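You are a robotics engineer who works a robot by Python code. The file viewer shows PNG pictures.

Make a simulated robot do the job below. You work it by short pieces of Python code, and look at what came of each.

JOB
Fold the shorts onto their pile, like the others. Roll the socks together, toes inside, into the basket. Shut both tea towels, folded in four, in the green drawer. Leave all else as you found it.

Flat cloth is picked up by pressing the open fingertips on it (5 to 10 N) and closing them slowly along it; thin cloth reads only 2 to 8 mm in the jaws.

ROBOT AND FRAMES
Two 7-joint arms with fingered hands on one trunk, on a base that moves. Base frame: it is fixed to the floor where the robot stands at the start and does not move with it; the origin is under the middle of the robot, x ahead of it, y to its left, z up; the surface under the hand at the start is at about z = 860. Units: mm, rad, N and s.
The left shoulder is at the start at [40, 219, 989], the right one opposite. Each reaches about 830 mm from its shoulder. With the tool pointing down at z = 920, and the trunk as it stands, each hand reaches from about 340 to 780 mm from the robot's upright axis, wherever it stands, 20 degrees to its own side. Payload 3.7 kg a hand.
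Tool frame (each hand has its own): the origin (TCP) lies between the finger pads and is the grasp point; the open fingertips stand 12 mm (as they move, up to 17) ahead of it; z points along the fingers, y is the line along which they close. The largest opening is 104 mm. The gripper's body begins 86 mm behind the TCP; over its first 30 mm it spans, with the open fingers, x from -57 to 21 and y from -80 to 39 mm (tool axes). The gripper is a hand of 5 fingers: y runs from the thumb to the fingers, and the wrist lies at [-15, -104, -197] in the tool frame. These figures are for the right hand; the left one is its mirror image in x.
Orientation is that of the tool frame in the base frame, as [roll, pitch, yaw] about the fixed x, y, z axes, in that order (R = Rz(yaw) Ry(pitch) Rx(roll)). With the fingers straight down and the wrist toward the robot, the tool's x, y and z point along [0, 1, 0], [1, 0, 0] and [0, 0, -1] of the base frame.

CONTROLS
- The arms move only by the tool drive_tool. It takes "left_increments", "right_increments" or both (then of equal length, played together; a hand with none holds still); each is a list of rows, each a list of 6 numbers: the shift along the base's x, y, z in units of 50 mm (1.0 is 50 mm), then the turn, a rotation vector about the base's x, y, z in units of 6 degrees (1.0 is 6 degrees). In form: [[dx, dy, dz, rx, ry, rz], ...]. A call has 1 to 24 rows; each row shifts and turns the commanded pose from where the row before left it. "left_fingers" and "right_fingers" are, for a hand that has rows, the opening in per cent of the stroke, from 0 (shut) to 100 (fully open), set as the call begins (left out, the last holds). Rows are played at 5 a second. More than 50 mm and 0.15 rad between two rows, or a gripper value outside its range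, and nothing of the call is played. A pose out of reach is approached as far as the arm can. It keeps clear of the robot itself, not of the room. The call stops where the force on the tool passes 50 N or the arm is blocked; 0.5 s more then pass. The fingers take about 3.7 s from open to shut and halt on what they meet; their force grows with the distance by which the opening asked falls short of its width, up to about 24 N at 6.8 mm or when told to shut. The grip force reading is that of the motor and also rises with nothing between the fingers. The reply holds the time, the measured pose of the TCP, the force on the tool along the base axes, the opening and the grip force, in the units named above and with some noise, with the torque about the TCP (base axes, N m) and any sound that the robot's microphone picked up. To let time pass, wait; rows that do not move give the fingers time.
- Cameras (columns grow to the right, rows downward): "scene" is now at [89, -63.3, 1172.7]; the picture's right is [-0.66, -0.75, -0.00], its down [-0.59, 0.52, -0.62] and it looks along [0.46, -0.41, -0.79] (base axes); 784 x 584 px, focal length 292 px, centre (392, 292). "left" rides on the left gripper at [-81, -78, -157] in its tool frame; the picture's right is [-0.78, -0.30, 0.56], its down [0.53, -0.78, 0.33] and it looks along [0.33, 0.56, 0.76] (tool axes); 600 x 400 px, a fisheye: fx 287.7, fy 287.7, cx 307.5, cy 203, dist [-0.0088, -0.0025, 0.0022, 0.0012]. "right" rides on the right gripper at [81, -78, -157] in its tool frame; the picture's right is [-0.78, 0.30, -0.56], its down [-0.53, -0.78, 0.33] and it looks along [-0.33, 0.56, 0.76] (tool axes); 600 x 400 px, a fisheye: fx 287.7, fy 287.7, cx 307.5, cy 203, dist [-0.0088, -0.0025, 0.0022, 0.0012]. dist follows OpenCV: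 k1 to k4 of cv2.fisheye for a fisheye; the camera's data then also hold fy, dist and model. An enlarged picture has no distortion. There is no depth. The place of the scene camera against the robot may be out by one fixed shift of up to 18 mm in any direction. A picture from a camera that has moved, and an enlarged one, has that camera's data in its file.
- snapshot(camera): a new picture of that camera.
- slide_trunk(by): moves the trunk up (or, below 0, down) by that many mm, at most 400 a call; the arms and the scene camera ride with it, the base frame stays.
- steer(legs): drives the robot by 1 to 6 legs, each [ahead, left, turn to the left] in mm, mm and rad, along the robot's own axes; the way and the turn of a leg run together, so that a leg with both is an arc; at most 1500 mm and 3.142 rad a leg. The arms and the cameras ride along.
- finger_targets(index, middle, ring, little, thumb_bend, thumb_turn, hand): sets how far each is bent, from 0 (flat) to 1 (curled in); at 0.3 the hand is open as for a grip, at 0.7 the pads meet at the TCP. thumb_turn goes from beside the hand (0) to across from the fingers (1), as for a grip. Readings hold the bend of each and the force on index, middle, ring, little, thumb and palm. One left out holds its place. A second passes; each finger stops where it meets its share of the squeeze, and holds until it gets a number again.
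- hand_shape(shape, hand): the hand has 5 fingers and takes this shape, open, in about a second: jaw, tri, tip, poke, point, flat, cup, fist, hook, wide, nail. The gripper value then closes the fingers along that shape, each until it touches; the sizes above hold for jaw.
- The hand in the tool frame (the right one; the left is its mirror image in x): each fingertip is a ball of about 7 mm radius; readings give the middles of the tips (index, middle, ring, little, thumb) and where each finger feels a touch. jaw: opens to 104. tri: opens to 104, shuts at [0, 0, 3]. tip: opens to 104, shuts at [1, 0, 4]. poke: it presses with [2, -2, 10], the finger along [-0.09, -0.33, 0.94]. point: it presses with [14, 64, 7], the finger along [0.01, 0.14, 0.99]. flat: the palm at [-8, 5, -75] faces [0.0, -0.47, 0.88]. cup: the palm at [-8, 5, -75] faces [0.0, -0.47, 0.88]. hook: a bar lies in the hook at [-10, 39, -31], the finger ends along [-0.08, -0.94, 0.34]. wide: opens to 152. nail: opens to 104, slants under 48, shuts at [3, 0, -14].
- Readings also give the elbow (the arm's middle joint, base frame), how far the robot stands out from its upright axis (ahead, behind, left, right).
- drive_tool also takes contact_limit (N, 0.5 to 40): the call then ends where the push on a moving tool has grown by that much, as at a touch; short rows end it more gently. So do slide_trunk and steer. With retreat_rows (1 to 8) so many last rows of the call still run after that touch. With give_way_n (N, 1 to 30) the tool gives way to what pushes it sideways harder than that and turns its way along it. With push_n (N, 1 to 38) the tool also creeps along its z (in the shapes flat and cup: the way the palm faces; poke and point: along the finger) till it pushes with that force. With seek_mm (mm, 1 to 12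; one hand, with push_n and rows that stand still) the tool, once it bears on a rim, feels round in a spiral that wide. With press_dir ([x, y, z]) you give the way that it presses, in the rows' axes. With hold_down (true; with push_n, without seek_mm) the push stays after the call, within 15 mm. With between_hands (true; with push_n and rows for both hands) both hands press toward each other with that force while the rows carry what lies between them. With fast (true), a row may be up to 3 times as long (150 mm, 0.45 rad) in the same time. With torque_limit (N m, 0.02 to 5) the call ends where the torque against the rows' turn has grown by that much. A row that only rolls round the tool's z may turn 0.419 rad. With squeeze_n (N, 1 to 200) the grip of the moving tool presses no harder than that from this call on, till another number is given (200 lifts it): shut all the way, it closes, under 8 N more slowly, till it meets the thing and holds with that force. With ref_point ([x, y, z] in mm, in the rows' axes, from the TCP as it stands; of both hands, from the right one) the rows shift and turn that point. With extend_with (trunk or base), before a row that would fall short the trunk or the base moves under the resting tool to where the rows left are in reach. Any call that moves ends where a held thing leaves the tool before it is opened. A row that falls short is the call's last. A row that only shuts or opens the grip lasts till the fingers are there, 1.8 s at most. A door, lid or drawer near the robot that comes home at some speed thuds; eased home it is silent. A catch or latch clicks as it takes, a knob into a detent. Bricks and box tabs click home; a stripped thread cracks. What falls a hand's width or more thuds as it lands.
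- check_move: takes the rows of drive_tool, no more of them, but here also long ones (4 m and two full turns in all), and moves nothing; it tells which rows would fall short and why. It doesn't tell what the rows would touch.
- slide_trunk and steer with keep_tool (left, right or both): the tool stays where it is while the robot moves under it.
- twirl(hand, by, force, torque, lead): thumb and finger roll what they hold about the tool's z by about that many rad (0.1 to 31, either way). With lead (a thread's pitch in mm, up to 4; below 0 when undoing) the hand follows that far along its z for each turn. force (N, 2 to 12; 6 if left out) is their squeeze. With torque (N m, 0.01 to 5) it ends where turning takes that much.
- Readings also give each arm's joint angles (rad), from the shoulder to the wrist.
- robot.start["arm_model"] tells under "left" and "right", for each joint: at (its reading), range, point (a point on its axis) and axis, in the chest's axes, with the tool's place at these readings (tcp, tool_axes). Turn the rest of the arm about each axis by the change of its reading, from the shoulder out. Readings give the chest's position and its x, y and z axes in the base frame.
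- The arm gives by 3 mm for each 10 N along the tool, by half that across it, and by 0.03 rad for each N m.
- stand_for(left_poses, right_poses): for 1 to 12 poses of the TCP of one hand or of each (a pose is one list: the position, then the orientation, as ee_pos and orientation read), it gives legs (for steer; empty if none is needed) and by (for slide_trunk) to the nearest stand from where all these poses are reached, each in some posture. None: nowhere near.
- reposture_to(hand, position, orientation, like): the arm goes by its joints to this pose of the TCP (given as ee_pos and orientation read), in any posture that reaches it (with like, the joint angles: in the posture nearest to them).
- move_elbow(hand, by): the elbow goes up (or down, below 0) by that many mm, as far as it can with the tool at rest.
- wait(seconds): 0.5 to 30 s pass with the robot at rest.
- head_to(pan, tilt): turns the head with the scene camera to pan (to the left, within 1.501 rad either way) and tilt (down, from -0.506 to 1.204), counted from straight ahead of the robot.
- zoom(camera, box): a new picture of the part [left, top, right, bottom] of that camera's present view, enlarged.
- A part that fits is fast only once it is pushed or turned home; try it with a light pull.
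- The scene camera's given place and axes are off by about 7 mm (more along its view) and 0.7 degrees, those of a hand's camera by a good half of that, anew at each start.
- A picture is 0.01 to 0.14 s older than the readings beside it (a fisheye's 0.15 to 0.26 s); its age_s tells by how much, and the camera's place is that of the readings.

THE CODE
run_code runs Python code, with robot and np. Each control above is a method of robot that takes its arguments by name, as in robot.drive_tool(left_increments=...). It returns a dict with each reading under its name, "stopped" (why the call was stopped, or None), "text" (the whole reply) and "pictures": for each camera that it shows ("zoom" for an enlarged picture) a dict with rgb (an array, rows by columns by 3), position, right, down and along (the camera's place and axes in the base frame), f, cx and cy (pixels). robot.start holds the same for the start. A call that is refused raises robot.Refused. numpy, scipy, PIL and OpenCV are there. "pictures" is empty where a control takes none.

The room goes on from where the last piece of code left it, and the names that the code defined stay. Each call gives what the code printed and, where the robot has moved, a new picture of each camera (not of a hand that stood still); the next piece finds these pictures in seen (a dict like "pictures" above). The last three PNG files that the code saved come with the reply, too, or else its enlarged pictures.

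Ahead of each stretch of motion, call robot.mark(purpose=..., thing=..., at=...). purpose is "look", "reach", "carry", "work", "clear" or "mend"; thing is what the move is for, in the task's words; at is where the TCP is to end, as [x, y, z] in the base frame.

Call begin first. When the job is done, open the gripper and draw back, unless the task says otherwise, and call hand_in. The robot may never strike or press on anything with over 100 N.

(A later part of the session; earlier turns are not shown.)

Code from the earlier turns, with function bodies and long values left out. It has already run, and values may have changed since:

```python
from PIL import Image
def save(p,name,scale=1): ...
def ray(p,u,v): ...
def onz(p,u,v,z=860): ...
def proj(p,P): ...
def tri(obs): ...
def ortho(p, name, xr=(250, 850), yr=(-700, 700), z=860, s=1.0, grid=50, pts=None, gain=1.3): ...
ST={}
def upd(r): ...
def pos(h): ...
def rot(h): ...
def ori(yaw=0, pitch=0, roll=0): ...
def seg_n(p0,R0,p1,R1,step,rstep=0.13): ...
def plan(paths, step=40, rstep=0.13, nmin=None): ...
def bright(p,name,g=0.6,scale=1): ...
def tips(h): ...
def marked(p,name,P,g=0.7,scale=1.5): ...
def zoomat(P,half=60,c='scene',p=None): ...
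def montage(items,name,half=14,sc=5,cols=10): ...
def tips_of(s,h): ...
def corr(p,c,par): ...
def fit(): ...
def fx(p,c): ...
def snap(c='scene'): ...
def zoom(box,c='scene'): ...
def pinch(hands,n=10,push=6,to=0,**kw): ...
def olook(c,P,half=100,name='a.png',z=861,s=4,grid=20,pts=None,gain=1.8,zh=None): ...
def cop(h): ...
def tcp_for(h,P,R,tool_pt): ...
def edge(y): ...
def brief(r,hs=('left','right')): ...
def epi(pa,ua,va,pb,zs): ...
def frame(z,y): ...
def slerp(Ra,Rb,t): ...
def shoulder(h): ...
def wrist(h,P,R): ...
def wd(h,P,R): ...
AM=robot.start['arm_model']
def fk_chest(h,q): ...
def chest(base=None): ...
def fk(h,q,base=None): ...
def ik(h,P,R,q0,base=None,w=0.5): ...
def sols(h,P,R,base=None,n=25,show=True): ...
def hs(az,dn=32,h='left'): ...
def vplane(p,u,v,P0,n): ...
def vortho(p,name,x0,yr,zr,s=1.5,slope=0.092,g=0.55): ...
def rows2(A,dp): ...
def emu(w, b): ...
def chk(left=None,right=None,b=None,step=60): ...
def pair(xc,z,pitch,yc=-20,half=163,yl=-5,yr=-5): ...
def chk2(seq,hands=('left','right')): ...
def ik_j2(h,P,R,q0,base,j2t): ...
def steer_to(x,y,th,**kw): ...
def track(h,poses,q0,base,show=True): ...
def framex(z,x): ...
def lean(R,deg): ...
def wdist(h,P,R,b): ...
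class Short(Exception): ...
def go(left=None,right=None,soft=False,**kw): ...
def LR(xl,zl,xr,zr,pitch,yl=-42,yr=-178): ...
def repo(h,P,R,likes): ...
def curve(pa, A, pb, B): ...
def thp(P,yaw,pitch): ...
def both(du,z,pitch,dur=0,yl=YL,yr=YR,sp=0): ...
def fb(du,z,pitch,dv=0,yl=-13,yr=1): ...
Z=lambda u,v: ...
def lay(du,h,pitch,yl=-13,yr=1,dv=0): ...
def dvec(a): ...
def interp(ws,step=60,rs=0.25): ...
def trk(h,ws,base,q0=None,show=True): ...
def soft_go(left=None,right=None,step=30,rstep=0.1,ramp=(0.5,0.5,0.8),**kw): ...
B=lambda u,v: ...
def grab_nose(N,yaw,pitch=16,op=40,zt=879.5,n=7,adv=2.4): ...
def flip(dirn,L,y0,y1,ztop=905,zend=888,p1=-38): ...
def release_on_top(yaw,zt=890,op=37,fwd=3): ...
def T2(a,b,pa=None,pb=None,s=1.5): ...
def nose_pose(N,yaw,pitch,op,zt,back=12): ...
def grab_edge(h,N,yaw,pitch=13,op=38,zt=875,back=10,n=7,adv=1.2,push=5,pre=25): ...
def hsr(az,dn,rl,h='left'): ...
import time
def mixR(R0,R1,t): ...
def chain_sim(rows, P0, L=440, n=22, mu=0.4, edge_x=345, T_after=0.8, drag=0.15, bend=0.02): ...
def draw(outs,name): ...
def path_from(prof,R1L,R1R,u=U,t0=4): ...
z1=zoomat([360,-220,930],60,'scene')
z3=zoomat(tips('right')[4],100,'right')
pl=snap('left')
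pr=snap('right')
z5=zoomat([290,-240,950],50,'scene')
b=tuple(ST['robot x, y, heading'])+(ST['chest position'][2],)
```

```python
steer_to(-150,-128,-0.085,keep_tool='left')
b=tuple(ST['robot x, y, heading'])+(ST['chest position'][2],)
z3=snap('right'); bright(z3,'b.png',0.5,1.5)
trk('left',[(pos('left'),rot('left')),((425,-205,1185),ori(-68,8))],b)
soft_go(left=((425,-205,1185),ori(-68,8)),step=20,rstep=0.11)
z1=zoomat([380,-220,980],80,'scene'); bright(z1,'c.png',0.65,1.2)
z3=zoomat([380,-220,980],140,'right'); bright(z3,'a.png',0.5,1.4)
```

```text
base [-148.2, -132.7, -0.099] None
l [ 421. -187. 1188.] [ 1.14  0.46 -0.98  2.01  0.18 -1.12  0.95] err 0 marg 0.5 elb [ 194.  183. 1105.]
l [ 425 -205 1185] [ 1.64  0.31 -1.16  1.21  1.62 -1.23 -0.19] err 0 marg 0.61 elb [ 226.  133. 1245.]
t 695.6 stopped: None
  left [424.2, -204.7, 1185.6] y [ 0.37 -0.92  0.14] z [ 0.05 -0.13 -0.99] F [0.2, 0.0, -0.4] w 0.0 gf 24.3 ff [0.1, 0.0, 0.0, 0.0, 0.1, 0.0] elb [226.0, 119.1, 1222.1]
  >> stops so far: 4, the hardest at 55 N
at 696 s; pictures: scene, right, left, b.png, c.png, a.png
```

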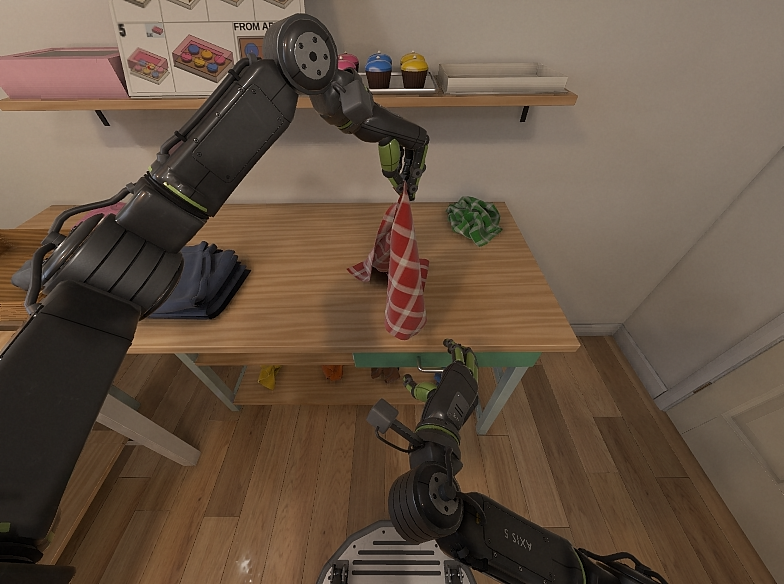

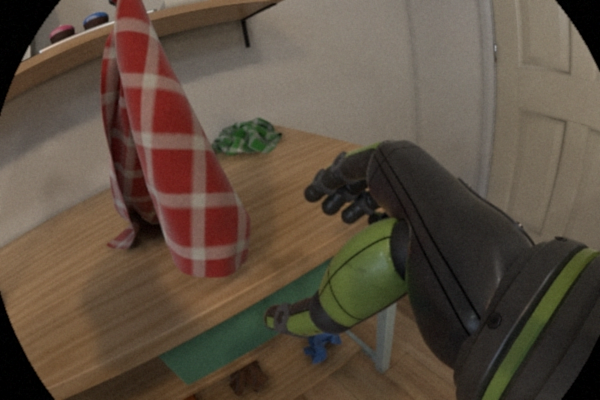

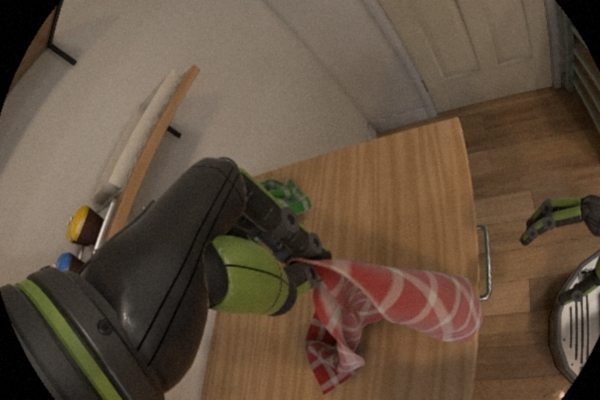

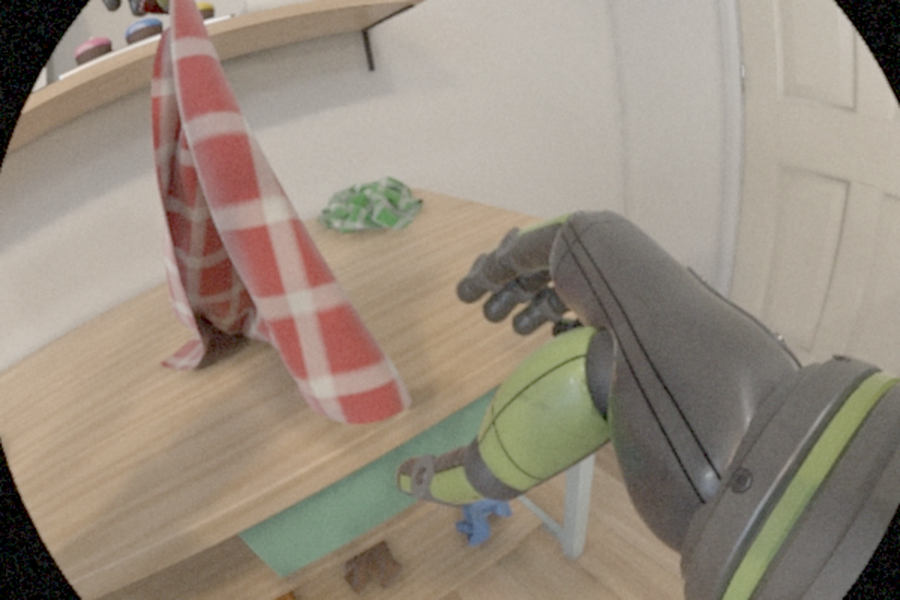

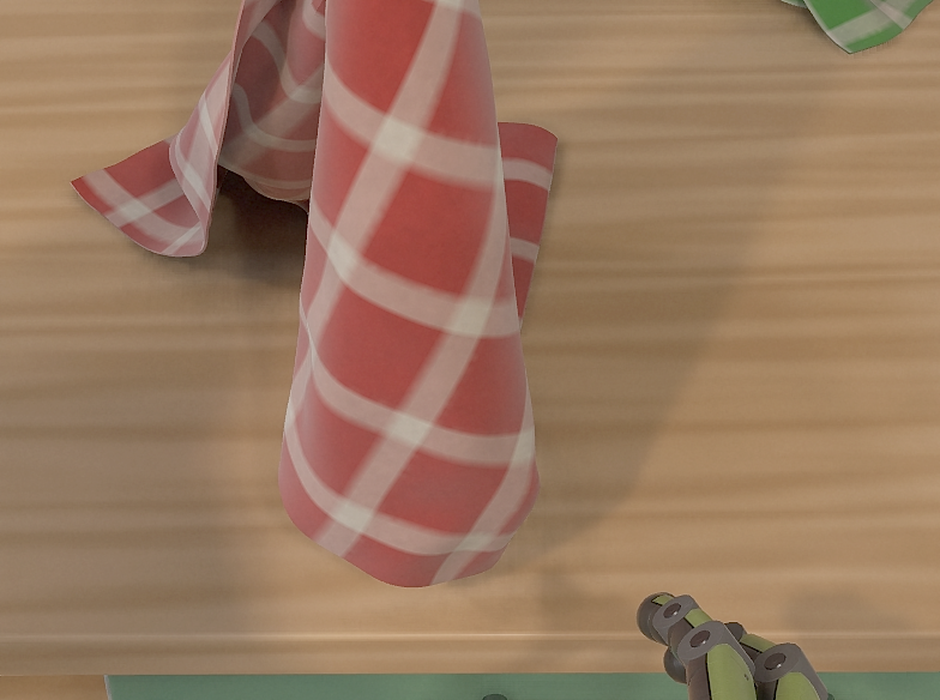

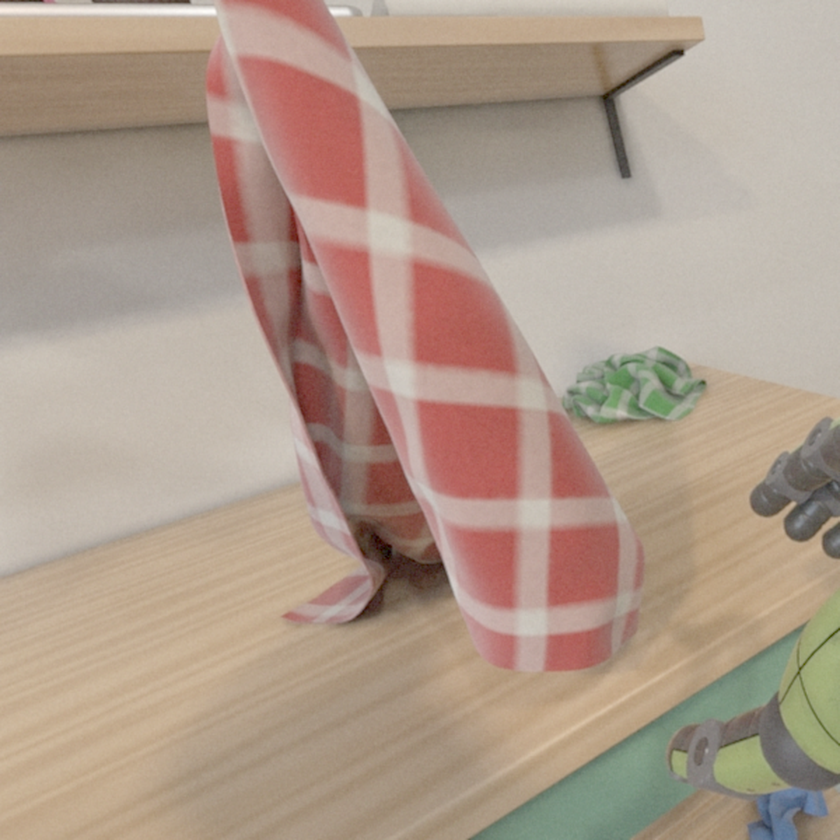

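```python
print(np.round(AM['right']['range'],2))
for P1,R1 in [((470,-150,1345),ori(5,45)),((470,-150,1345),ori(15,40)),((470,-150,1345),ori(0,25))]:
    trk('left',[(pos('left'),rot('left')),(P1,R1)],b)
for R1 in (ori(20,120),ori(0,120),ori(40,110)):
    trk('right',[(pos('right'),rot('right')),((420,-170,1080),R1)],b)
```

```text
[[-1.15  2.97]
 [-0.4   2.57]
 [-2.57  2.57]
 [ 0.03  2.51]
 [-2.86  2.86]
 [-2.01  2.01]
 [-3.    3.  ]]
l [ 424. -205. 1186.] [ 1.63  0.31 -1.13  1.21  1.6  -1.25 -0.2 ] err 0 marg 0.71 elb [ 226.  131. 1242.]
l [ 470 -150 1345] [ 2.03  0.29 -1.54  1.57  0.59 -1.53  1.4 ] err 0 marg 0.47 elb [ 196.  128. 1355.]
l [ 424. -205. 1186.] [ 1.63  0.31 -1.13  1.21  1.6  -1.25 -0.2 ] err 0 marg 0.71 elb [ 226.  131. 1242.]
l [ 470 -150 1345] [ 2.15  0.16 -1.67  1.39  0.79 -1.61  1.48] err 0 marg 0.4 elb [ 180.   89. 1389.]
l [ 424. -205. 1186.] [ 1.63  0.31 -1.13  1.21  1.6  -1.25 -0.2 ] err 0 marg 0.71 elb [ 226.  131. 1242.]
l [ 470 -150 1345] [ 2.12  0.26 -1.51  1.3   1.05 -1.44  1.13] err 0 marg 0.57 elb [ 184.  119. 1379.]
r [ 240. -225.  960.] [-0.11  0.1  -0.9   2.24 -1.17 -1.38  1.83] err 0 marg 0.28 elb [-154. -368.  901.]
r [ 420 -170 1080] [ 0.87  0.13 -1.46  0.91 -1.99 -1.6   2.76] err 0 marg 0.24 elb [ 111. -397. 1015.]
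r [ 240. -225.  960.] [-0.11  0.1  -0.9   2.24 -1.17 -1.38  1.83] err 0 marg 0.28 elb [-154. -368.  901.]
r [ 420 -170 1080] [ 0.8   0.04 -1.34  0.9  -2.02 -1.61  2.4 ] err 0 marg 0.39 elb [ 100. -369.  999.]
r [ 240. -225.  960.] [-0.11  0.1  -0.9   2.24 -1.17 -1.38  1.83] err 0 marg 0.28 elb [-154. -368.  901.]
r [ 420 -170 1080] [ 1.2   0.25 -2.04  1.09 -1.58 -1.65  3.  ] err 2 marg 0.0 elb [ 149. -441. 1095.]
at 696 s; pictures: none, as the robot has not moved
```

```python
soft_go(left=((470,-150,1345),ori(8,42)),step=22,rstep=0.11)
z1=zoomat([440,-170,1060],95,'scene'); bright(z1,'c.png',0.65,1.2)
z3=zoomat([440,-170,1060],140,'right'); bright(z3,'a.png',0.5,1.4)
```

```text
t 701.8 stopped: None
  left [469.9, -151.4, 1344.9] y [0.73 0.11 0.67] z [ 0.66  0.09 -0.74] F [0.9, -0.8, -0.1] w 0.0 gf 23.6 ff [0.0, 0.0, 0.0, 0.0, 0.0, 0.0] elb [216.9, 98.1, 1298.9]
  >> stops so far: 4, the hardest at 55 N
at 702 s; pictures: scene, left, c.png, a.png
```

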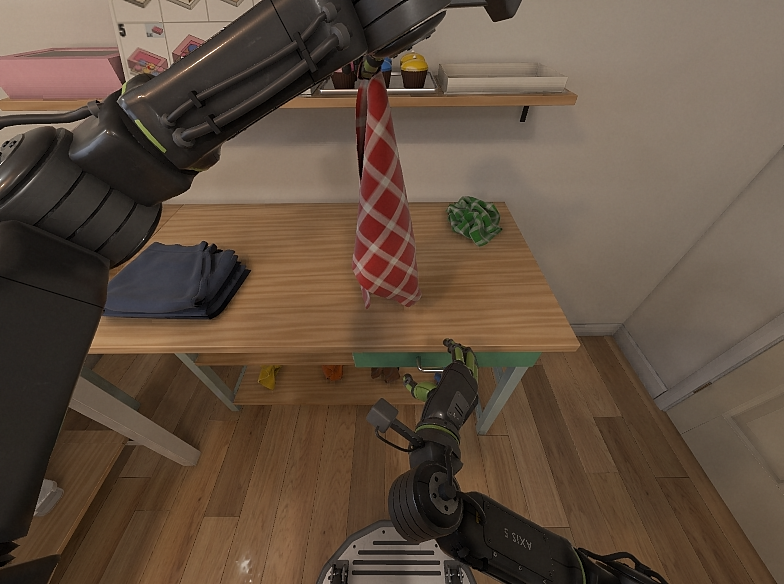

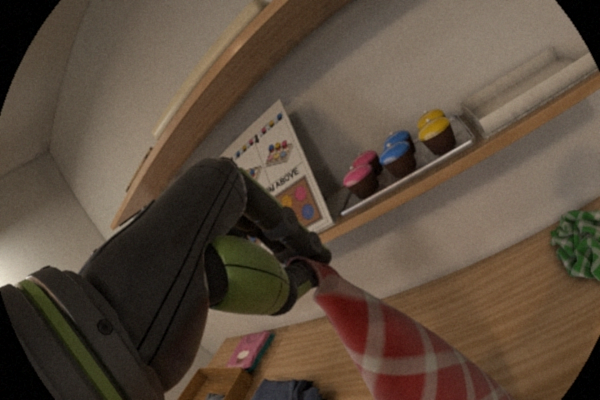

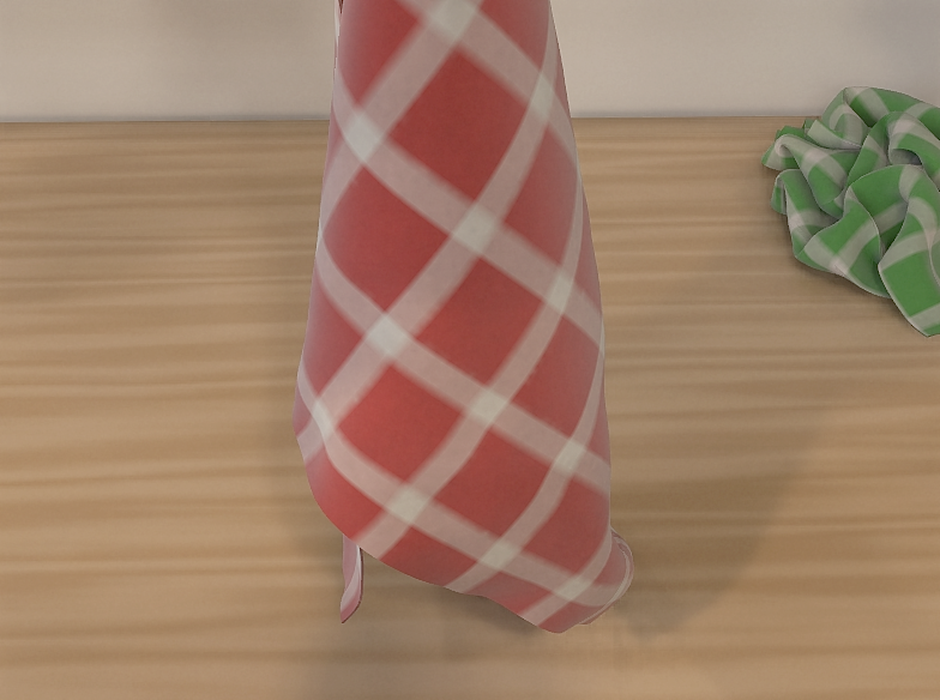

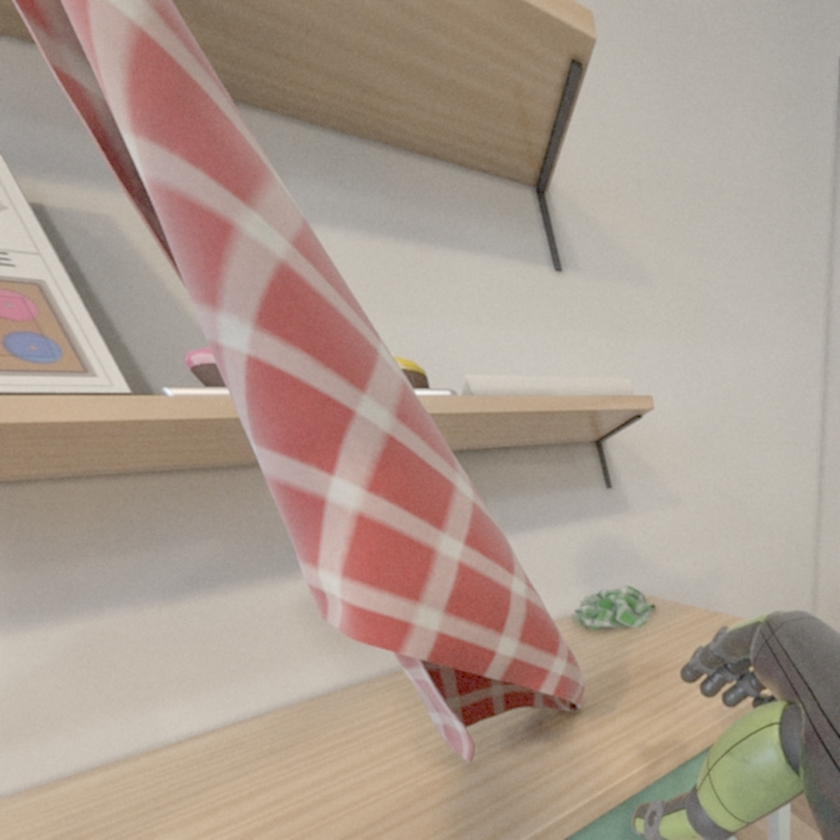

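```python
z1=zoomat([450,-130,910],42,'scene'); bright(z1,'c.png',0.65,1.2)
z3=zoomat([450,-130,920],55,'right'); bright(z3,'a.png',0.5,1.4)
```

```text
at 706 s; pictures: c.png, a.png
```

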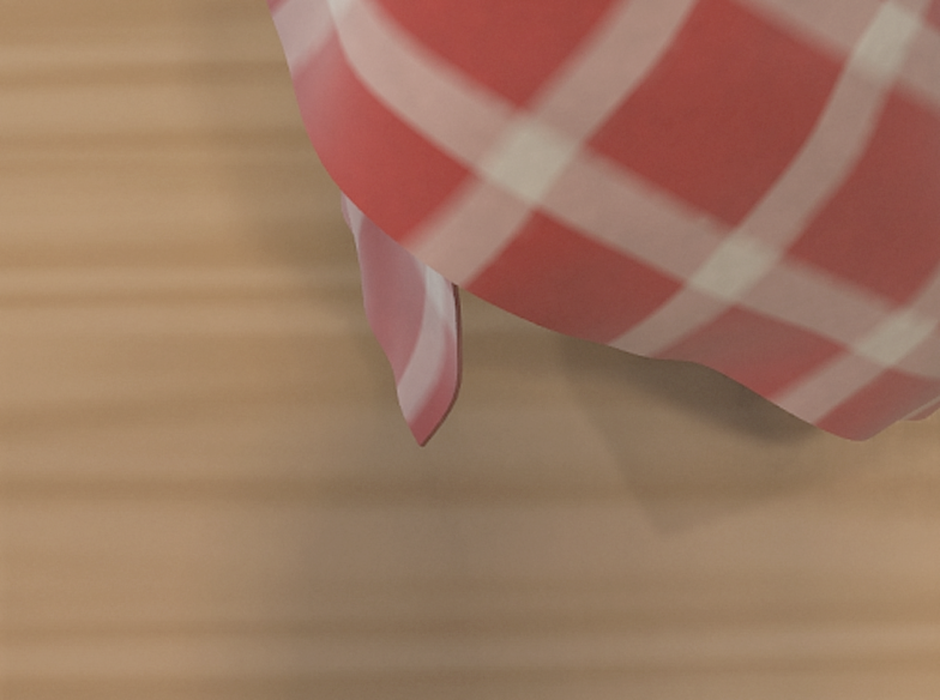

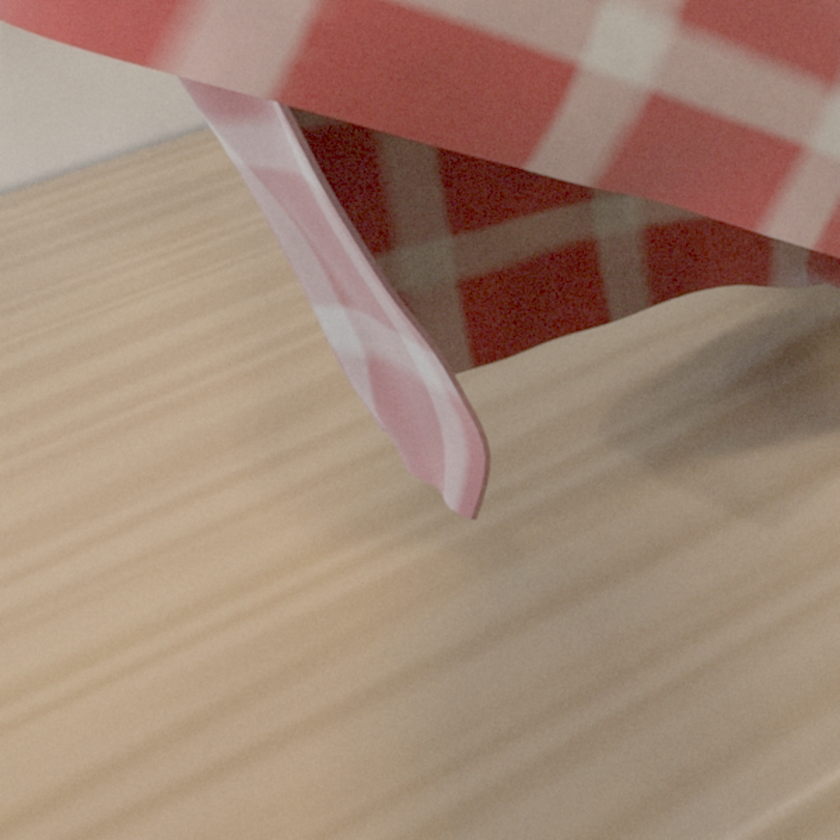

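```python
print(tri([(z1,422/1.2,445/1.2),(z3,473/1.4,518/1.4)]))
print(tri([(z1,458/1.2,385/1.2),(z3,487/1.4,450/1.4)]))
print('rim',tri([(z1,437/1.2,272/1.2),(z3,232/1.4,90/1.4)]),tri([(z1,630/1.2,352/1.2),(z3,552/1.4,176/1.4)]),tri([(z1,797/1.2,412/1.2),(z3,783/1.4,236/1.4)]))
print(onz(z1,365/1.2,315/1.2,915),onz(z3,385/1.4,430/1.4,915))
```

```text
(array([ 428.4, -116.4,  904.8]), array([2.4, 2.4]))
(array([ 436.4, -124.6,  913.7]), array([2.5, 2.5]))
rim (array([ 366. , -126.7, 1020.2]), array([0.9, 0.9])) (array([ 374.6, -158.1,  987.6]), array([2., 2.])) (array([ 388.9, -189.8,  952.2]), array([2.2, 2.2]))
[ 457.69579501 -108.34108061  915.        ] [ 463.64046184 -106.11013143  915.        ]
at 706 s; pictures: none, as the robot has not moved
```

```python
robot.mark(purpose='reach',thing='red tea towel',at=[446,-116,948])
steer_to(-135,-55,-0.092,keep_tool='left')
b=tuple(ST['robot x, y, heading'])+(ST['chest position'][2],)
RC=hsr(12,20,15,'right'); zt=RC.apply([0,0,1]); G=np.array([446,-115,948.])
W=[(G-95*zt+[0,0,-22],RC)]
trk('right',[(pos('right'),rot('right'))]+W+[(G,RC)],b)
soft_go(left=(pos('left')+[0,0,25],rot('left')),right=W[0],step=18,rf=44)
z1=zoomat([440,-130,940],45,'scene'); bright(z1,'c.png',0.65,1.2)
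z3=zoomat([440,-120,940],75,'right'); bright(z3,'a.png',0.5,1.4)
```

```text
base [-137.7, -56.3, -0.092] None
r [ 253. -147.  959.] [-0.1   0.11 -0.89  2.24 -1.16 -1.37  1.83] err 0 marg 0.28 elb [-140. -293.  900.]
r [ 359. -134.  958.] [ 0.14  0.02 -0.82  1.85 -1.18 -1.26  2.31] err 0 marg 0.42 elb [ -61. -274.  904.]
r [ 446. -115.  948.] [ 0.4  -0.04 -0.84  1.5  -1.07 -1.24  2.45] err 0 marg 0.36 elb [  20. -261.  931.]
t 711.6 stopped: None
  left [469.5, -151.8, 1369.7] y [0.74 0.1  0.67] z [ 0.66  0.09 -0.74] F [0.9, -0.8, -0.2] w 0.0 gf 24.4 ff [0.1, 0.0, 0.0, 0.0, 0.1, 0.0] elb [200.1, 109.0, 1360.1]
  right [358.7, -132.7, 958.6] y [ 0.29 -0.93  0.24] z [ 0.92  0.2  -0.34] F [0.0, 0.0, 0.3] w 46.0 gf 0.2 ff [0.0, 0.1, 0.1, 0.1, 0.1, 0.0] elb [-23.9, -310.0, 915.0]
  >> stops so far: 4, the hardest at 55 N
at 712 s; pictures: scene, right, left, c.png, a.png
```

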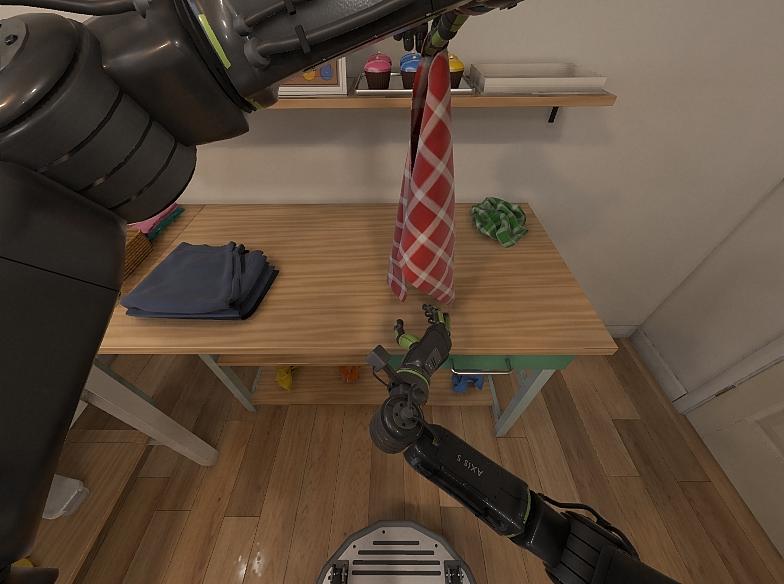

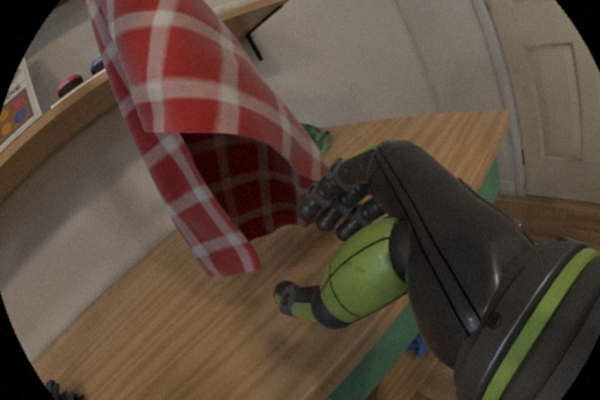

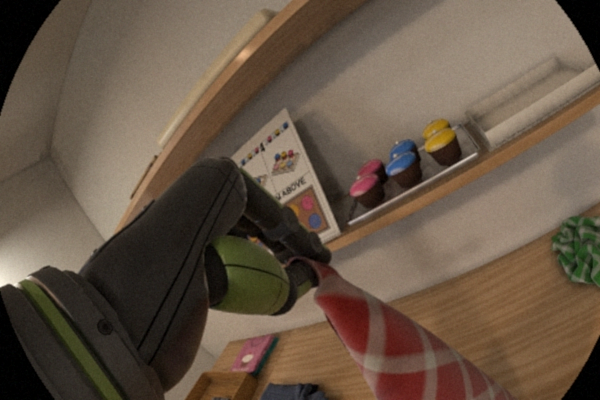

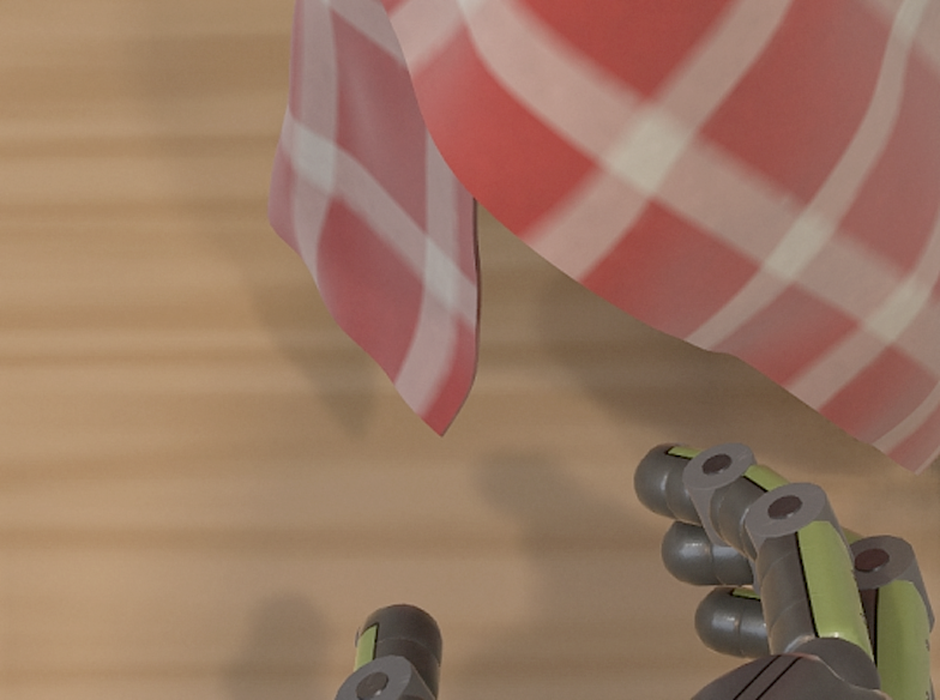

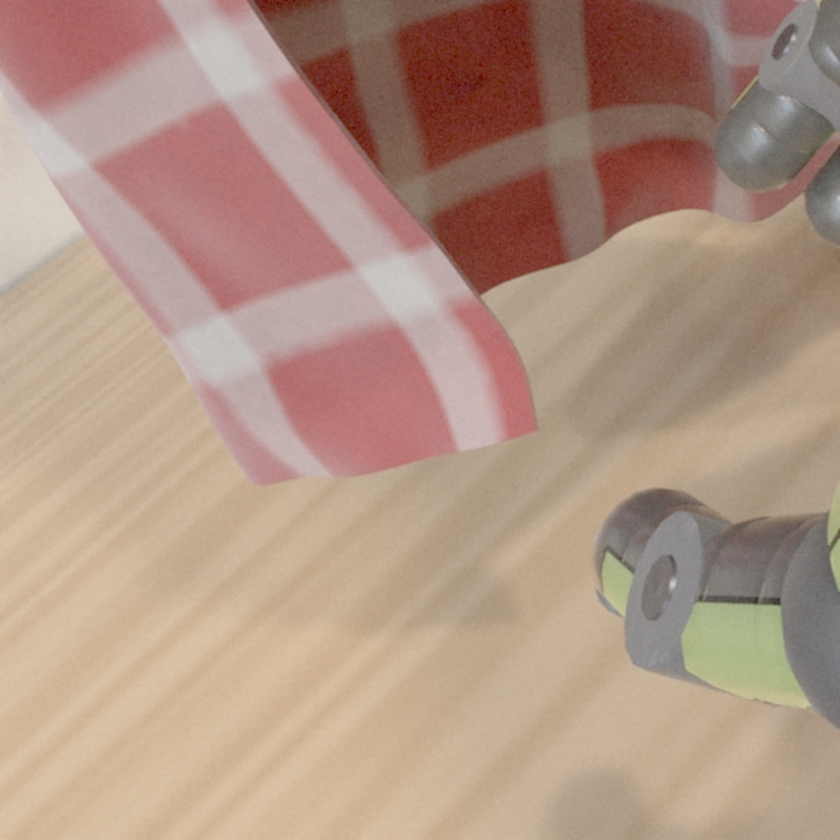

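```python
print(tri([(z1,443/1.2,436/1.2),(z3,537/1.4,430/1.4)]))
print(tri([(z1,447/1.2,278/1.2),(z3,402/1.4,285/1.4)]))
print(tri([(z1,313/1.2,155/1.2),(z3,218/1.4,350/1.4)]))
print(tri([(z1,330/1.2,315/1.2),(z3,320/1.4,478/1.4)]))
ims=[]
for i in range(6):
    zz=zoomat([440,-120,940],30,'scene'); ims.append((255*(zz['rgb']/255.)**0.6).astype(np.uint8)[::2,::2]); time.sleep(0.1)
Image.fromarray(np.vstack([np.hstack(ims[:3]),np.hstack(ims[3:])])).save('a.png')
```

```text
(array([ 425.8, -121.7,  929.6]), array([1.1, 1.1]))
(array([ 443.8, -123.4,  959.7]), array([1.7, 1.7]))
(array([488.6, -98.6, 955.6]), array([1.7, 1.7]))
(array([459.5, -96.8, 934.7]), array([4.4, 4.4]))
at 712 s; pictures: a.png
```

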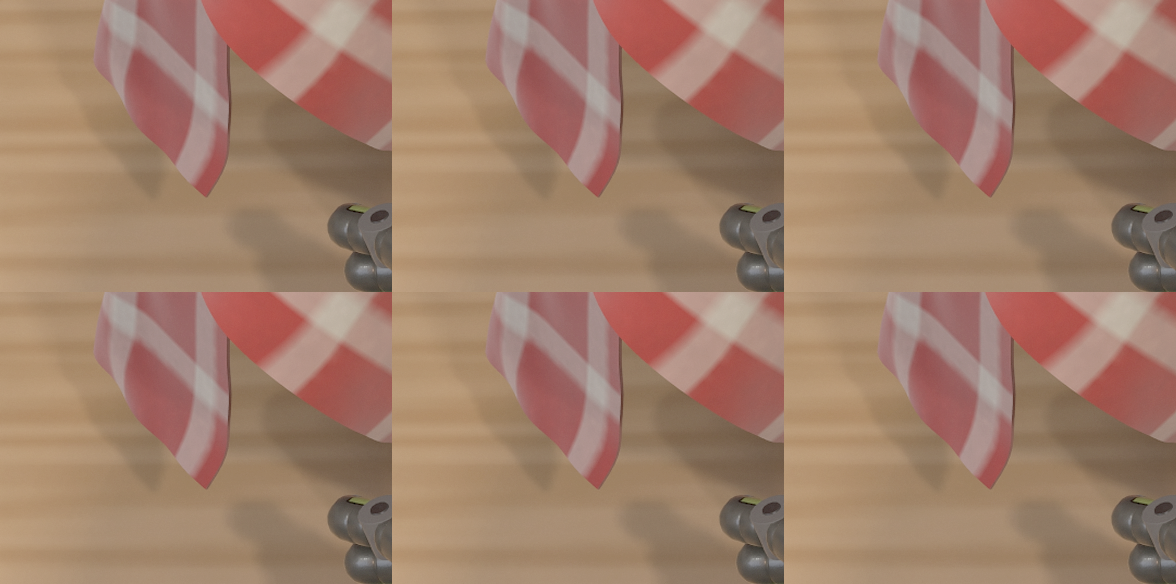

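```python
RC=hsr(20,20,15,'right'); zt=RC.apply([0,0,1]); G=np.array([447,-116,945.]); Pg=G-3*zt
go(right=[(Pg-45*zt+[0,0,-8],RC),(Pg,RC)],step=13,rstep=0.1,quiet=True)
z3=zoomat(pos('right'),70,'right'); bright(z3,'a.png',0.5,1.2)
z1=zoomat([440,-130,940],40,'scene'); bright(z1,'c.png',0.65,1.2)
```

```text
at 714 s; pictures: scene, right, a.png, c.png
```

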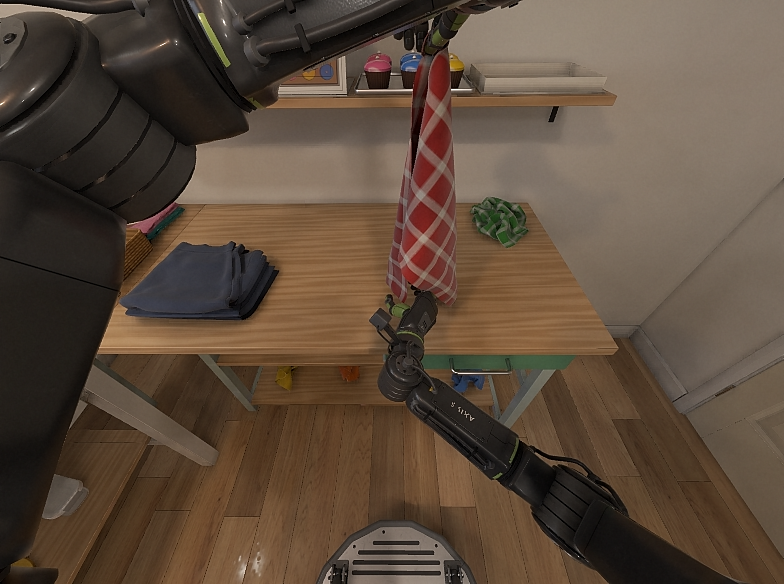

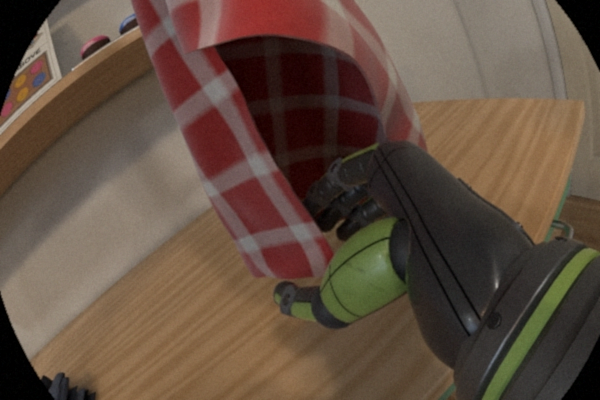

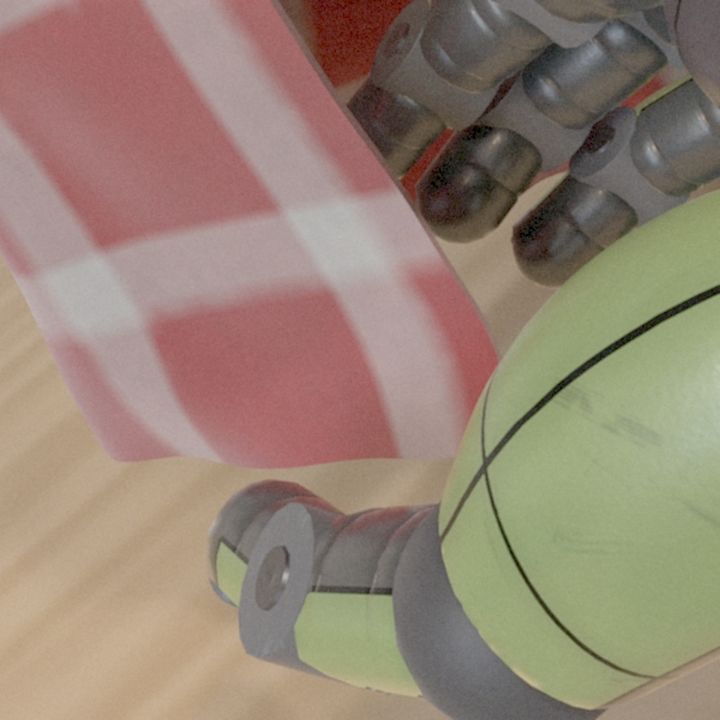

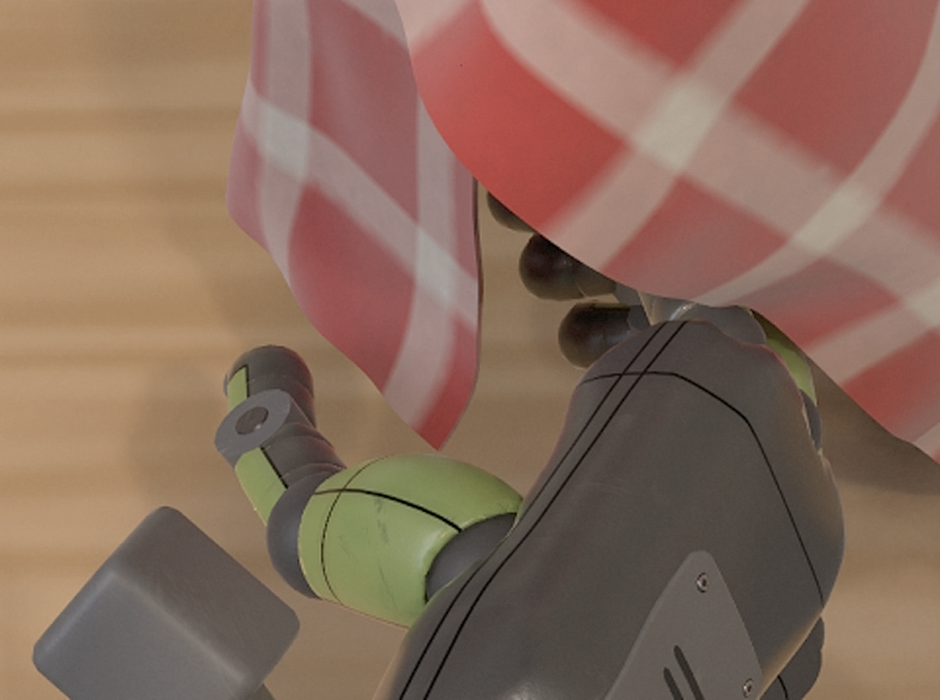

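```python
pinch(['right'],n=9,push=0)
print(ST['right_fingertips'],np.linalg.norm(pos('left')-pos('right')))
z3=zoomat(pos('right'),70,'right'); bright(z3,'a.png',0.5,1.2)
```

```text
t 719.8 stopped: None
  right [444.5, -117.3, 946.3] y [ 0.41 -0.88  0.24] z [ 0.88  0.32 -0.34] F [0.0, 0.0, 0.3] w 0.0 gf 23.9 ff [0.0, 0.1, 0.1, 0.1, 0.0, 0.0] elb [26.9, -309.2, 934.9]
  >> left_mean force: [0.97, -0.92, -0.21]
  >> right_mean force: [0.01, 0.05, 0.23]
  >> stops so far: 4, the hardest at 55 N
[[7.0, 4.0, 5.0], [-12.6, 1.0, 3.8], [-27.8, -0.3, 0.3], [-42.4, 2.2, -12.4], [0.3, -3.7, 3.8]] 425.6298274322419
at 720 s; pictures: scene, right, a.png
```

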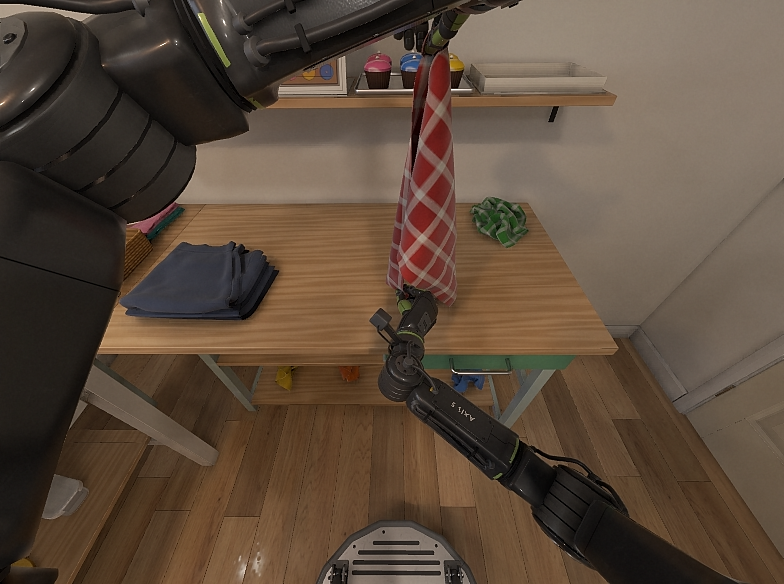

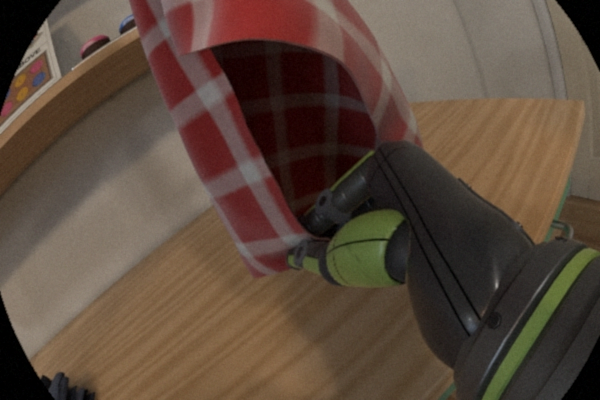

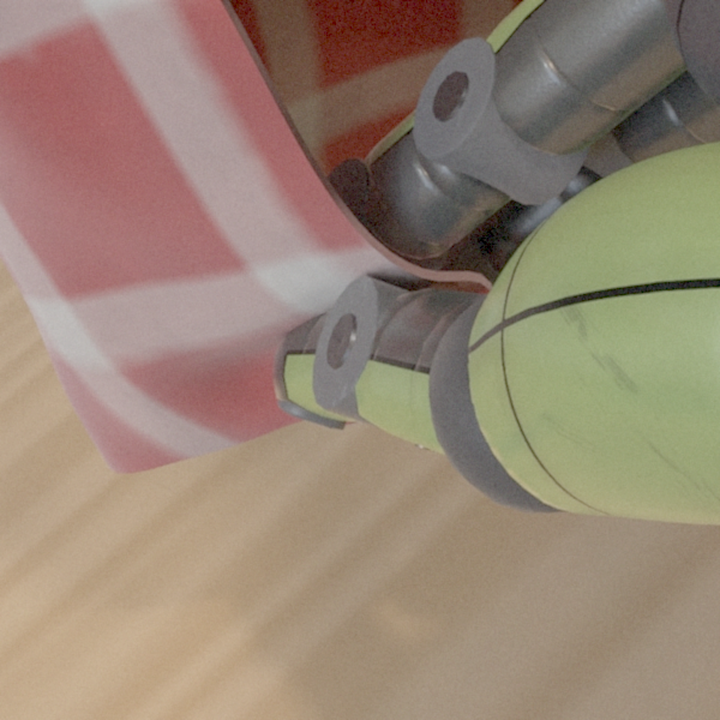

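```python
b=tuple(ST['robot x, y, heading'])+(ST['chest position'][2],)
for az,dn,rl in [(-60,20,-45),(-60,30,-70),(-80,25,-60),(-80,35,-90),(-90,45,-90),(-90,45,-120)]:
    R1=hsr(az,dn,rl)
    print(az,dn,rl,R1.as_matrix().T.round(2).tolist(),'wr',R1.apply([15,-104,-197]).round(),'cam',R1.apply([-81,-78,-157]).round())
    trk('left',[(pos('left'),rot('left')),((470,0,1270),hsr(-40,25,10)),((470,100,1170),R1),((400,110,900),R1)],b)
```

```text
-60 20 -45 [[-0.73, -0.14, -0.66], [0.49, 0.56, -0.66], [0.47, -0.81, -0.34]] wr [-155.  100.  127.] cam [-53.  96. 159.]
l [ 469. -152. 1370.] [ 2.12 -0.02 -1.55  1.22  0.71 -1.56  1.37] err 0 marg 0.38 elb [ 189.  110. 1381.]
l [ 470    0 1270] [ 1.39  0.59 -0.97  1.97  0.35 -1.55  2.2 ] err 0 marg 0.45 elb [ 207.  297. 1178.]
l [ 470  100 1170] [ 1.16  0.9  -0.73  1.84  1.1  -1.36  2.41] err 0 marg 0.45 elb [ 141.  381. 1146.]
l [400 110 900] [ 0.09  0.44 -0.07  1.94  0.57 -1.14  1.91] err 0 marg 0.51 elb [-21. 289. 931.]
-60 30 -70 [[-0.9, -0.32, -0.3], [0.06, 0.58, -0.81], [0.43, -0.75, -0.5]] wr [-105.   83.  179.] cam [  0.  99. 166.]
l [ 469. -152. 1370.] [ 2.12 -0.02 -1.55  1.22  0.71 -1.56  1.37] err 0 marg 0.38 elb [ 189.  110. 1381.]
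l [ 470    0 1270] [ 1.39  0.59 -0.97  1.97  0.35 -1.55  2.2 ] err 0 marg 0.45 elb [ 207.  297. 1178.]
l [ 470  100 1170] [ 1.77  0.87 -1.43  1.56  1.6  -1.4   2.65] err 0 marg 0.34 elb [ 157.  370. 1262.]
l [400 110 900] [ 0.43  0.71 -0.43  1.86  0.82 -1.42  2.49] err 0 marg 0.27 elb [ 59. 348. 999.]
-80 25 -60 [[-0.89, 0.06, -0.45], [0.43, 0.45, -0.78], [0.16, -0.89, -0.42]] wr [-89. 130. 158.] cam [ 14. 101. 164.]
l [ 469. -152. 1370.] [ 2.12 -0.02 -1.55  1.22  0.71 -1.56  1.37] err 0 marg 0.38 elb [ 189.  110. 1381.]
l [ 470    0 1270] [ 1.39  0.59 -0.97  1.97  0.35 -1.55  2.2 ] err 0 marg 0.45 elb [ 207.  297. 1178.]
l [ 470  100 1170] [ 1.6   0.92 -1.24  1.48  1.68 -1.31  2.06] err 0 marg 0.48 elb [ 150.  382. 1228.]
l [400 110 900] [ 0.7   1.01 -0.92  1.73  1.27 -0.89  2.03] err 0 marg 0.77 elb [  72.  409. 1085.]
-80 35 -90 [[-0.98, -0.17, -0.0], [-0.1, 0.56, -0.82], [0.14, -0.81, -0.57]] wr [-32.  98. 198.] cam [ 65.  97. 154.]
l [ 469. -152. 1370.] [ 2.12 -0.02 -1.55  1.22  0.71 -1.56  1.37] err 0 marg 0.38 elb [ 189.  110. 1381.]
l [ 470    0 1270] [ 1.39  0.59 -0.97  1.97  0.35 -1.55  2.2 ] err 0 marg 0.45 elb [ 207.  297. 1178.]
l [ 470  100 1170] [ 1.88  0.69 -1.61  1.12  1.95 -1.61  2.31] err 0 marg 0.4 elb [ 184.  324. 1294.]
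l [400 110 900] [ 1.17  0.92 -1.36  1.56  1.54 -1.21  2.41] err 0 marg 0.5 elb [ 136.  383. 1138.]
-90 45 -90 [[-1.0, -0.0, -0.0], [0.0, 0.71, -0.71], [0.0, -0.71, -0.71]] wr [-15.  66. 213.] cam [ 81.  56. 166.]
l [ 469. -152. 1370.] [ 2.12 -0.02 -1.55  1.22  0.71 -1.56  1.37] err 0 marg 0.38 elb [ 189.  110. 1381.]
l [ 470    0 1270] [ 1.39  0.59 -0.97  1.97  0.35 -1.55  2.2 ] err 0 marg 0.45 elb [ 207.  297. 1178.]
l [ 470  100 1170] [ 1.94  0.56 -1.72  0.97  1.92 -1.72  2.1 ] err 0 marg 0.28 elb [ 197.  287. 1315.]
l [400 110 900] [ 1.31  0.83 -1.51  1.5   1.51 -1.33  2.31] err 0 marg 0.39 elb [ 162.  361. 1158.]
-90 45 -120 [[-0.87, -0.35, 0.35], [-0.5, 0.61, -0.61], [0.0, -0.71, -0.71]] wr [ 39.  70. 208.] cam [109.  92. 130.]
l [ 469. -152. 1370.] [ 2.12 -0.02 -1.55  1.22  0.71 -1.56  1.37] err 0 marg 0.38 elb [ 189.  110. 1381.]
l [ 470    0 1270] [ 1.39  0.59 -0.97  1.97  0.35 -1.55  2.2 ] err 0 marg 0.45 elb [ 207.  297. 1178.]
l [ 470  100 1170] [ 1.95  0.22 -2.32  0.32  2.56 -2.01  2.16] err 1 marg 0.0 elb [ 222.  187. 1318.]
l [400 110 900] [ 1.42  0.69 -1.67  1.19  1.87 -1.5   2.52] err 0 marg 0.14 elb [ 192.  324. 1175.]
at 720 s; pictures: none, as the robot has not moved
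```

```python
RL=hsr(-82,38,-105); RR=ori(0,25)
WR=[((345,-160,975),mixR(rot('right'),RR,0.3)),((335,-265,1040),mixR(rot('right'),RR,0.65)),((375,-305,1120),RR),((385,-312,1175),RR)]
WL=[((465,-90,1360),hsr(-15,32,55)),((455,0,1310),hsr(-42,27,5)),((435,70,1240),hsr(-66,32,-55)),((424,106,1175),RL)]
print([round(np.linalg.norm(np.array(a[0])-c[0])) for a,c in zip(WL,WR)])
trk('left',[(pos('left'),rot('left'))]+WL,b); trk('right',[(pos('right'),rot('right'))]+WR,b)
c=go(left=WL,right=WR,step=28,rstep=0.14,check=True)
```

```text
[409, 397, 398, 420]
l [ 469. -152. 1370.] [ 2.12 -0.02 -1.55  1.22  0.71 -1.56  1.37] err 0 marg 0.38 elb [ 189.  110. 1381.]
l [ 465  -90 1360] [ 1.94  0.29 -1.46  1.69  0.37 -1.63  1.91] err 0 marg 0.38 elb [ 216.  207. 1329.]
l [ 455    0 1310] [ 1.68  0.64 -1.14  1.93  0.63 -1.57  2.33] err 0 marg 0.37 elb [ 201.  310. 1253.]
l [ 435   70 1240] [ 1.94  0.86 -1.46  1.67  1.6  -1.43  2.5 ] err 0 marg 0.45 elb [ 148.  368. 1299.]
l [ 424  106 1175] [ 1.98  0.72 -1.75  1.18  2.14 -1.71  2.51] err 0 marg 0.29 elb [ 171.  332. 1314.]
r [ 444. -117.  946.] [ 0.37  0.04 -0.81  1.59 -1.   -1.08  2.39] err 0 marg 0.44 elb [   8. -287.  926.]
r [ 345 -160  975] [ 0.14  0.25 -0.73  2.14 -0.74 -1.13  1.71] err 0 marg 0.37 elb [ -66. -346.  912.]
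r [ 335 -265 1040] [ 0.31  0.59 -0.43  2.38 -0.   -1.3   1.11] err 0 marg 0.13 elb [ -35. -455.  968.]
r [ 375 -305 1120] [ 1.13  0.96 -0.9   2.17  0.63 -1.32  0.96] err 0 marg 0.21 elb [  39. -542. 1146.]
r [ 385 -312 1175] [ 1.45  0.99 -1.09  2.09  0.81 -1.29  0.97] err 0 marg 0.42 elb [  45. -548. 1204.]
n 24 every row is in reach
left fingertips at the last pose, as now bent (base frame): [[430.0, 106.0, 1170.0], [414.0, 100.0, 1173.0], [398.0, 97.0, 1180.0], [381.0, 104.0, 1190.0], [424.0, 102.0, 1177.0]]
right fingertips at the last pose, as now bent (base frame): [[390.0, -304.0, 1172.0], [387.0, -323.0, 1171.0], [385.0, -339.0, 1174.0], [382.0, -354.0, 1186.0], [383.0, -311.0, 1169.0]]
at 720 s; pictures: scene
```

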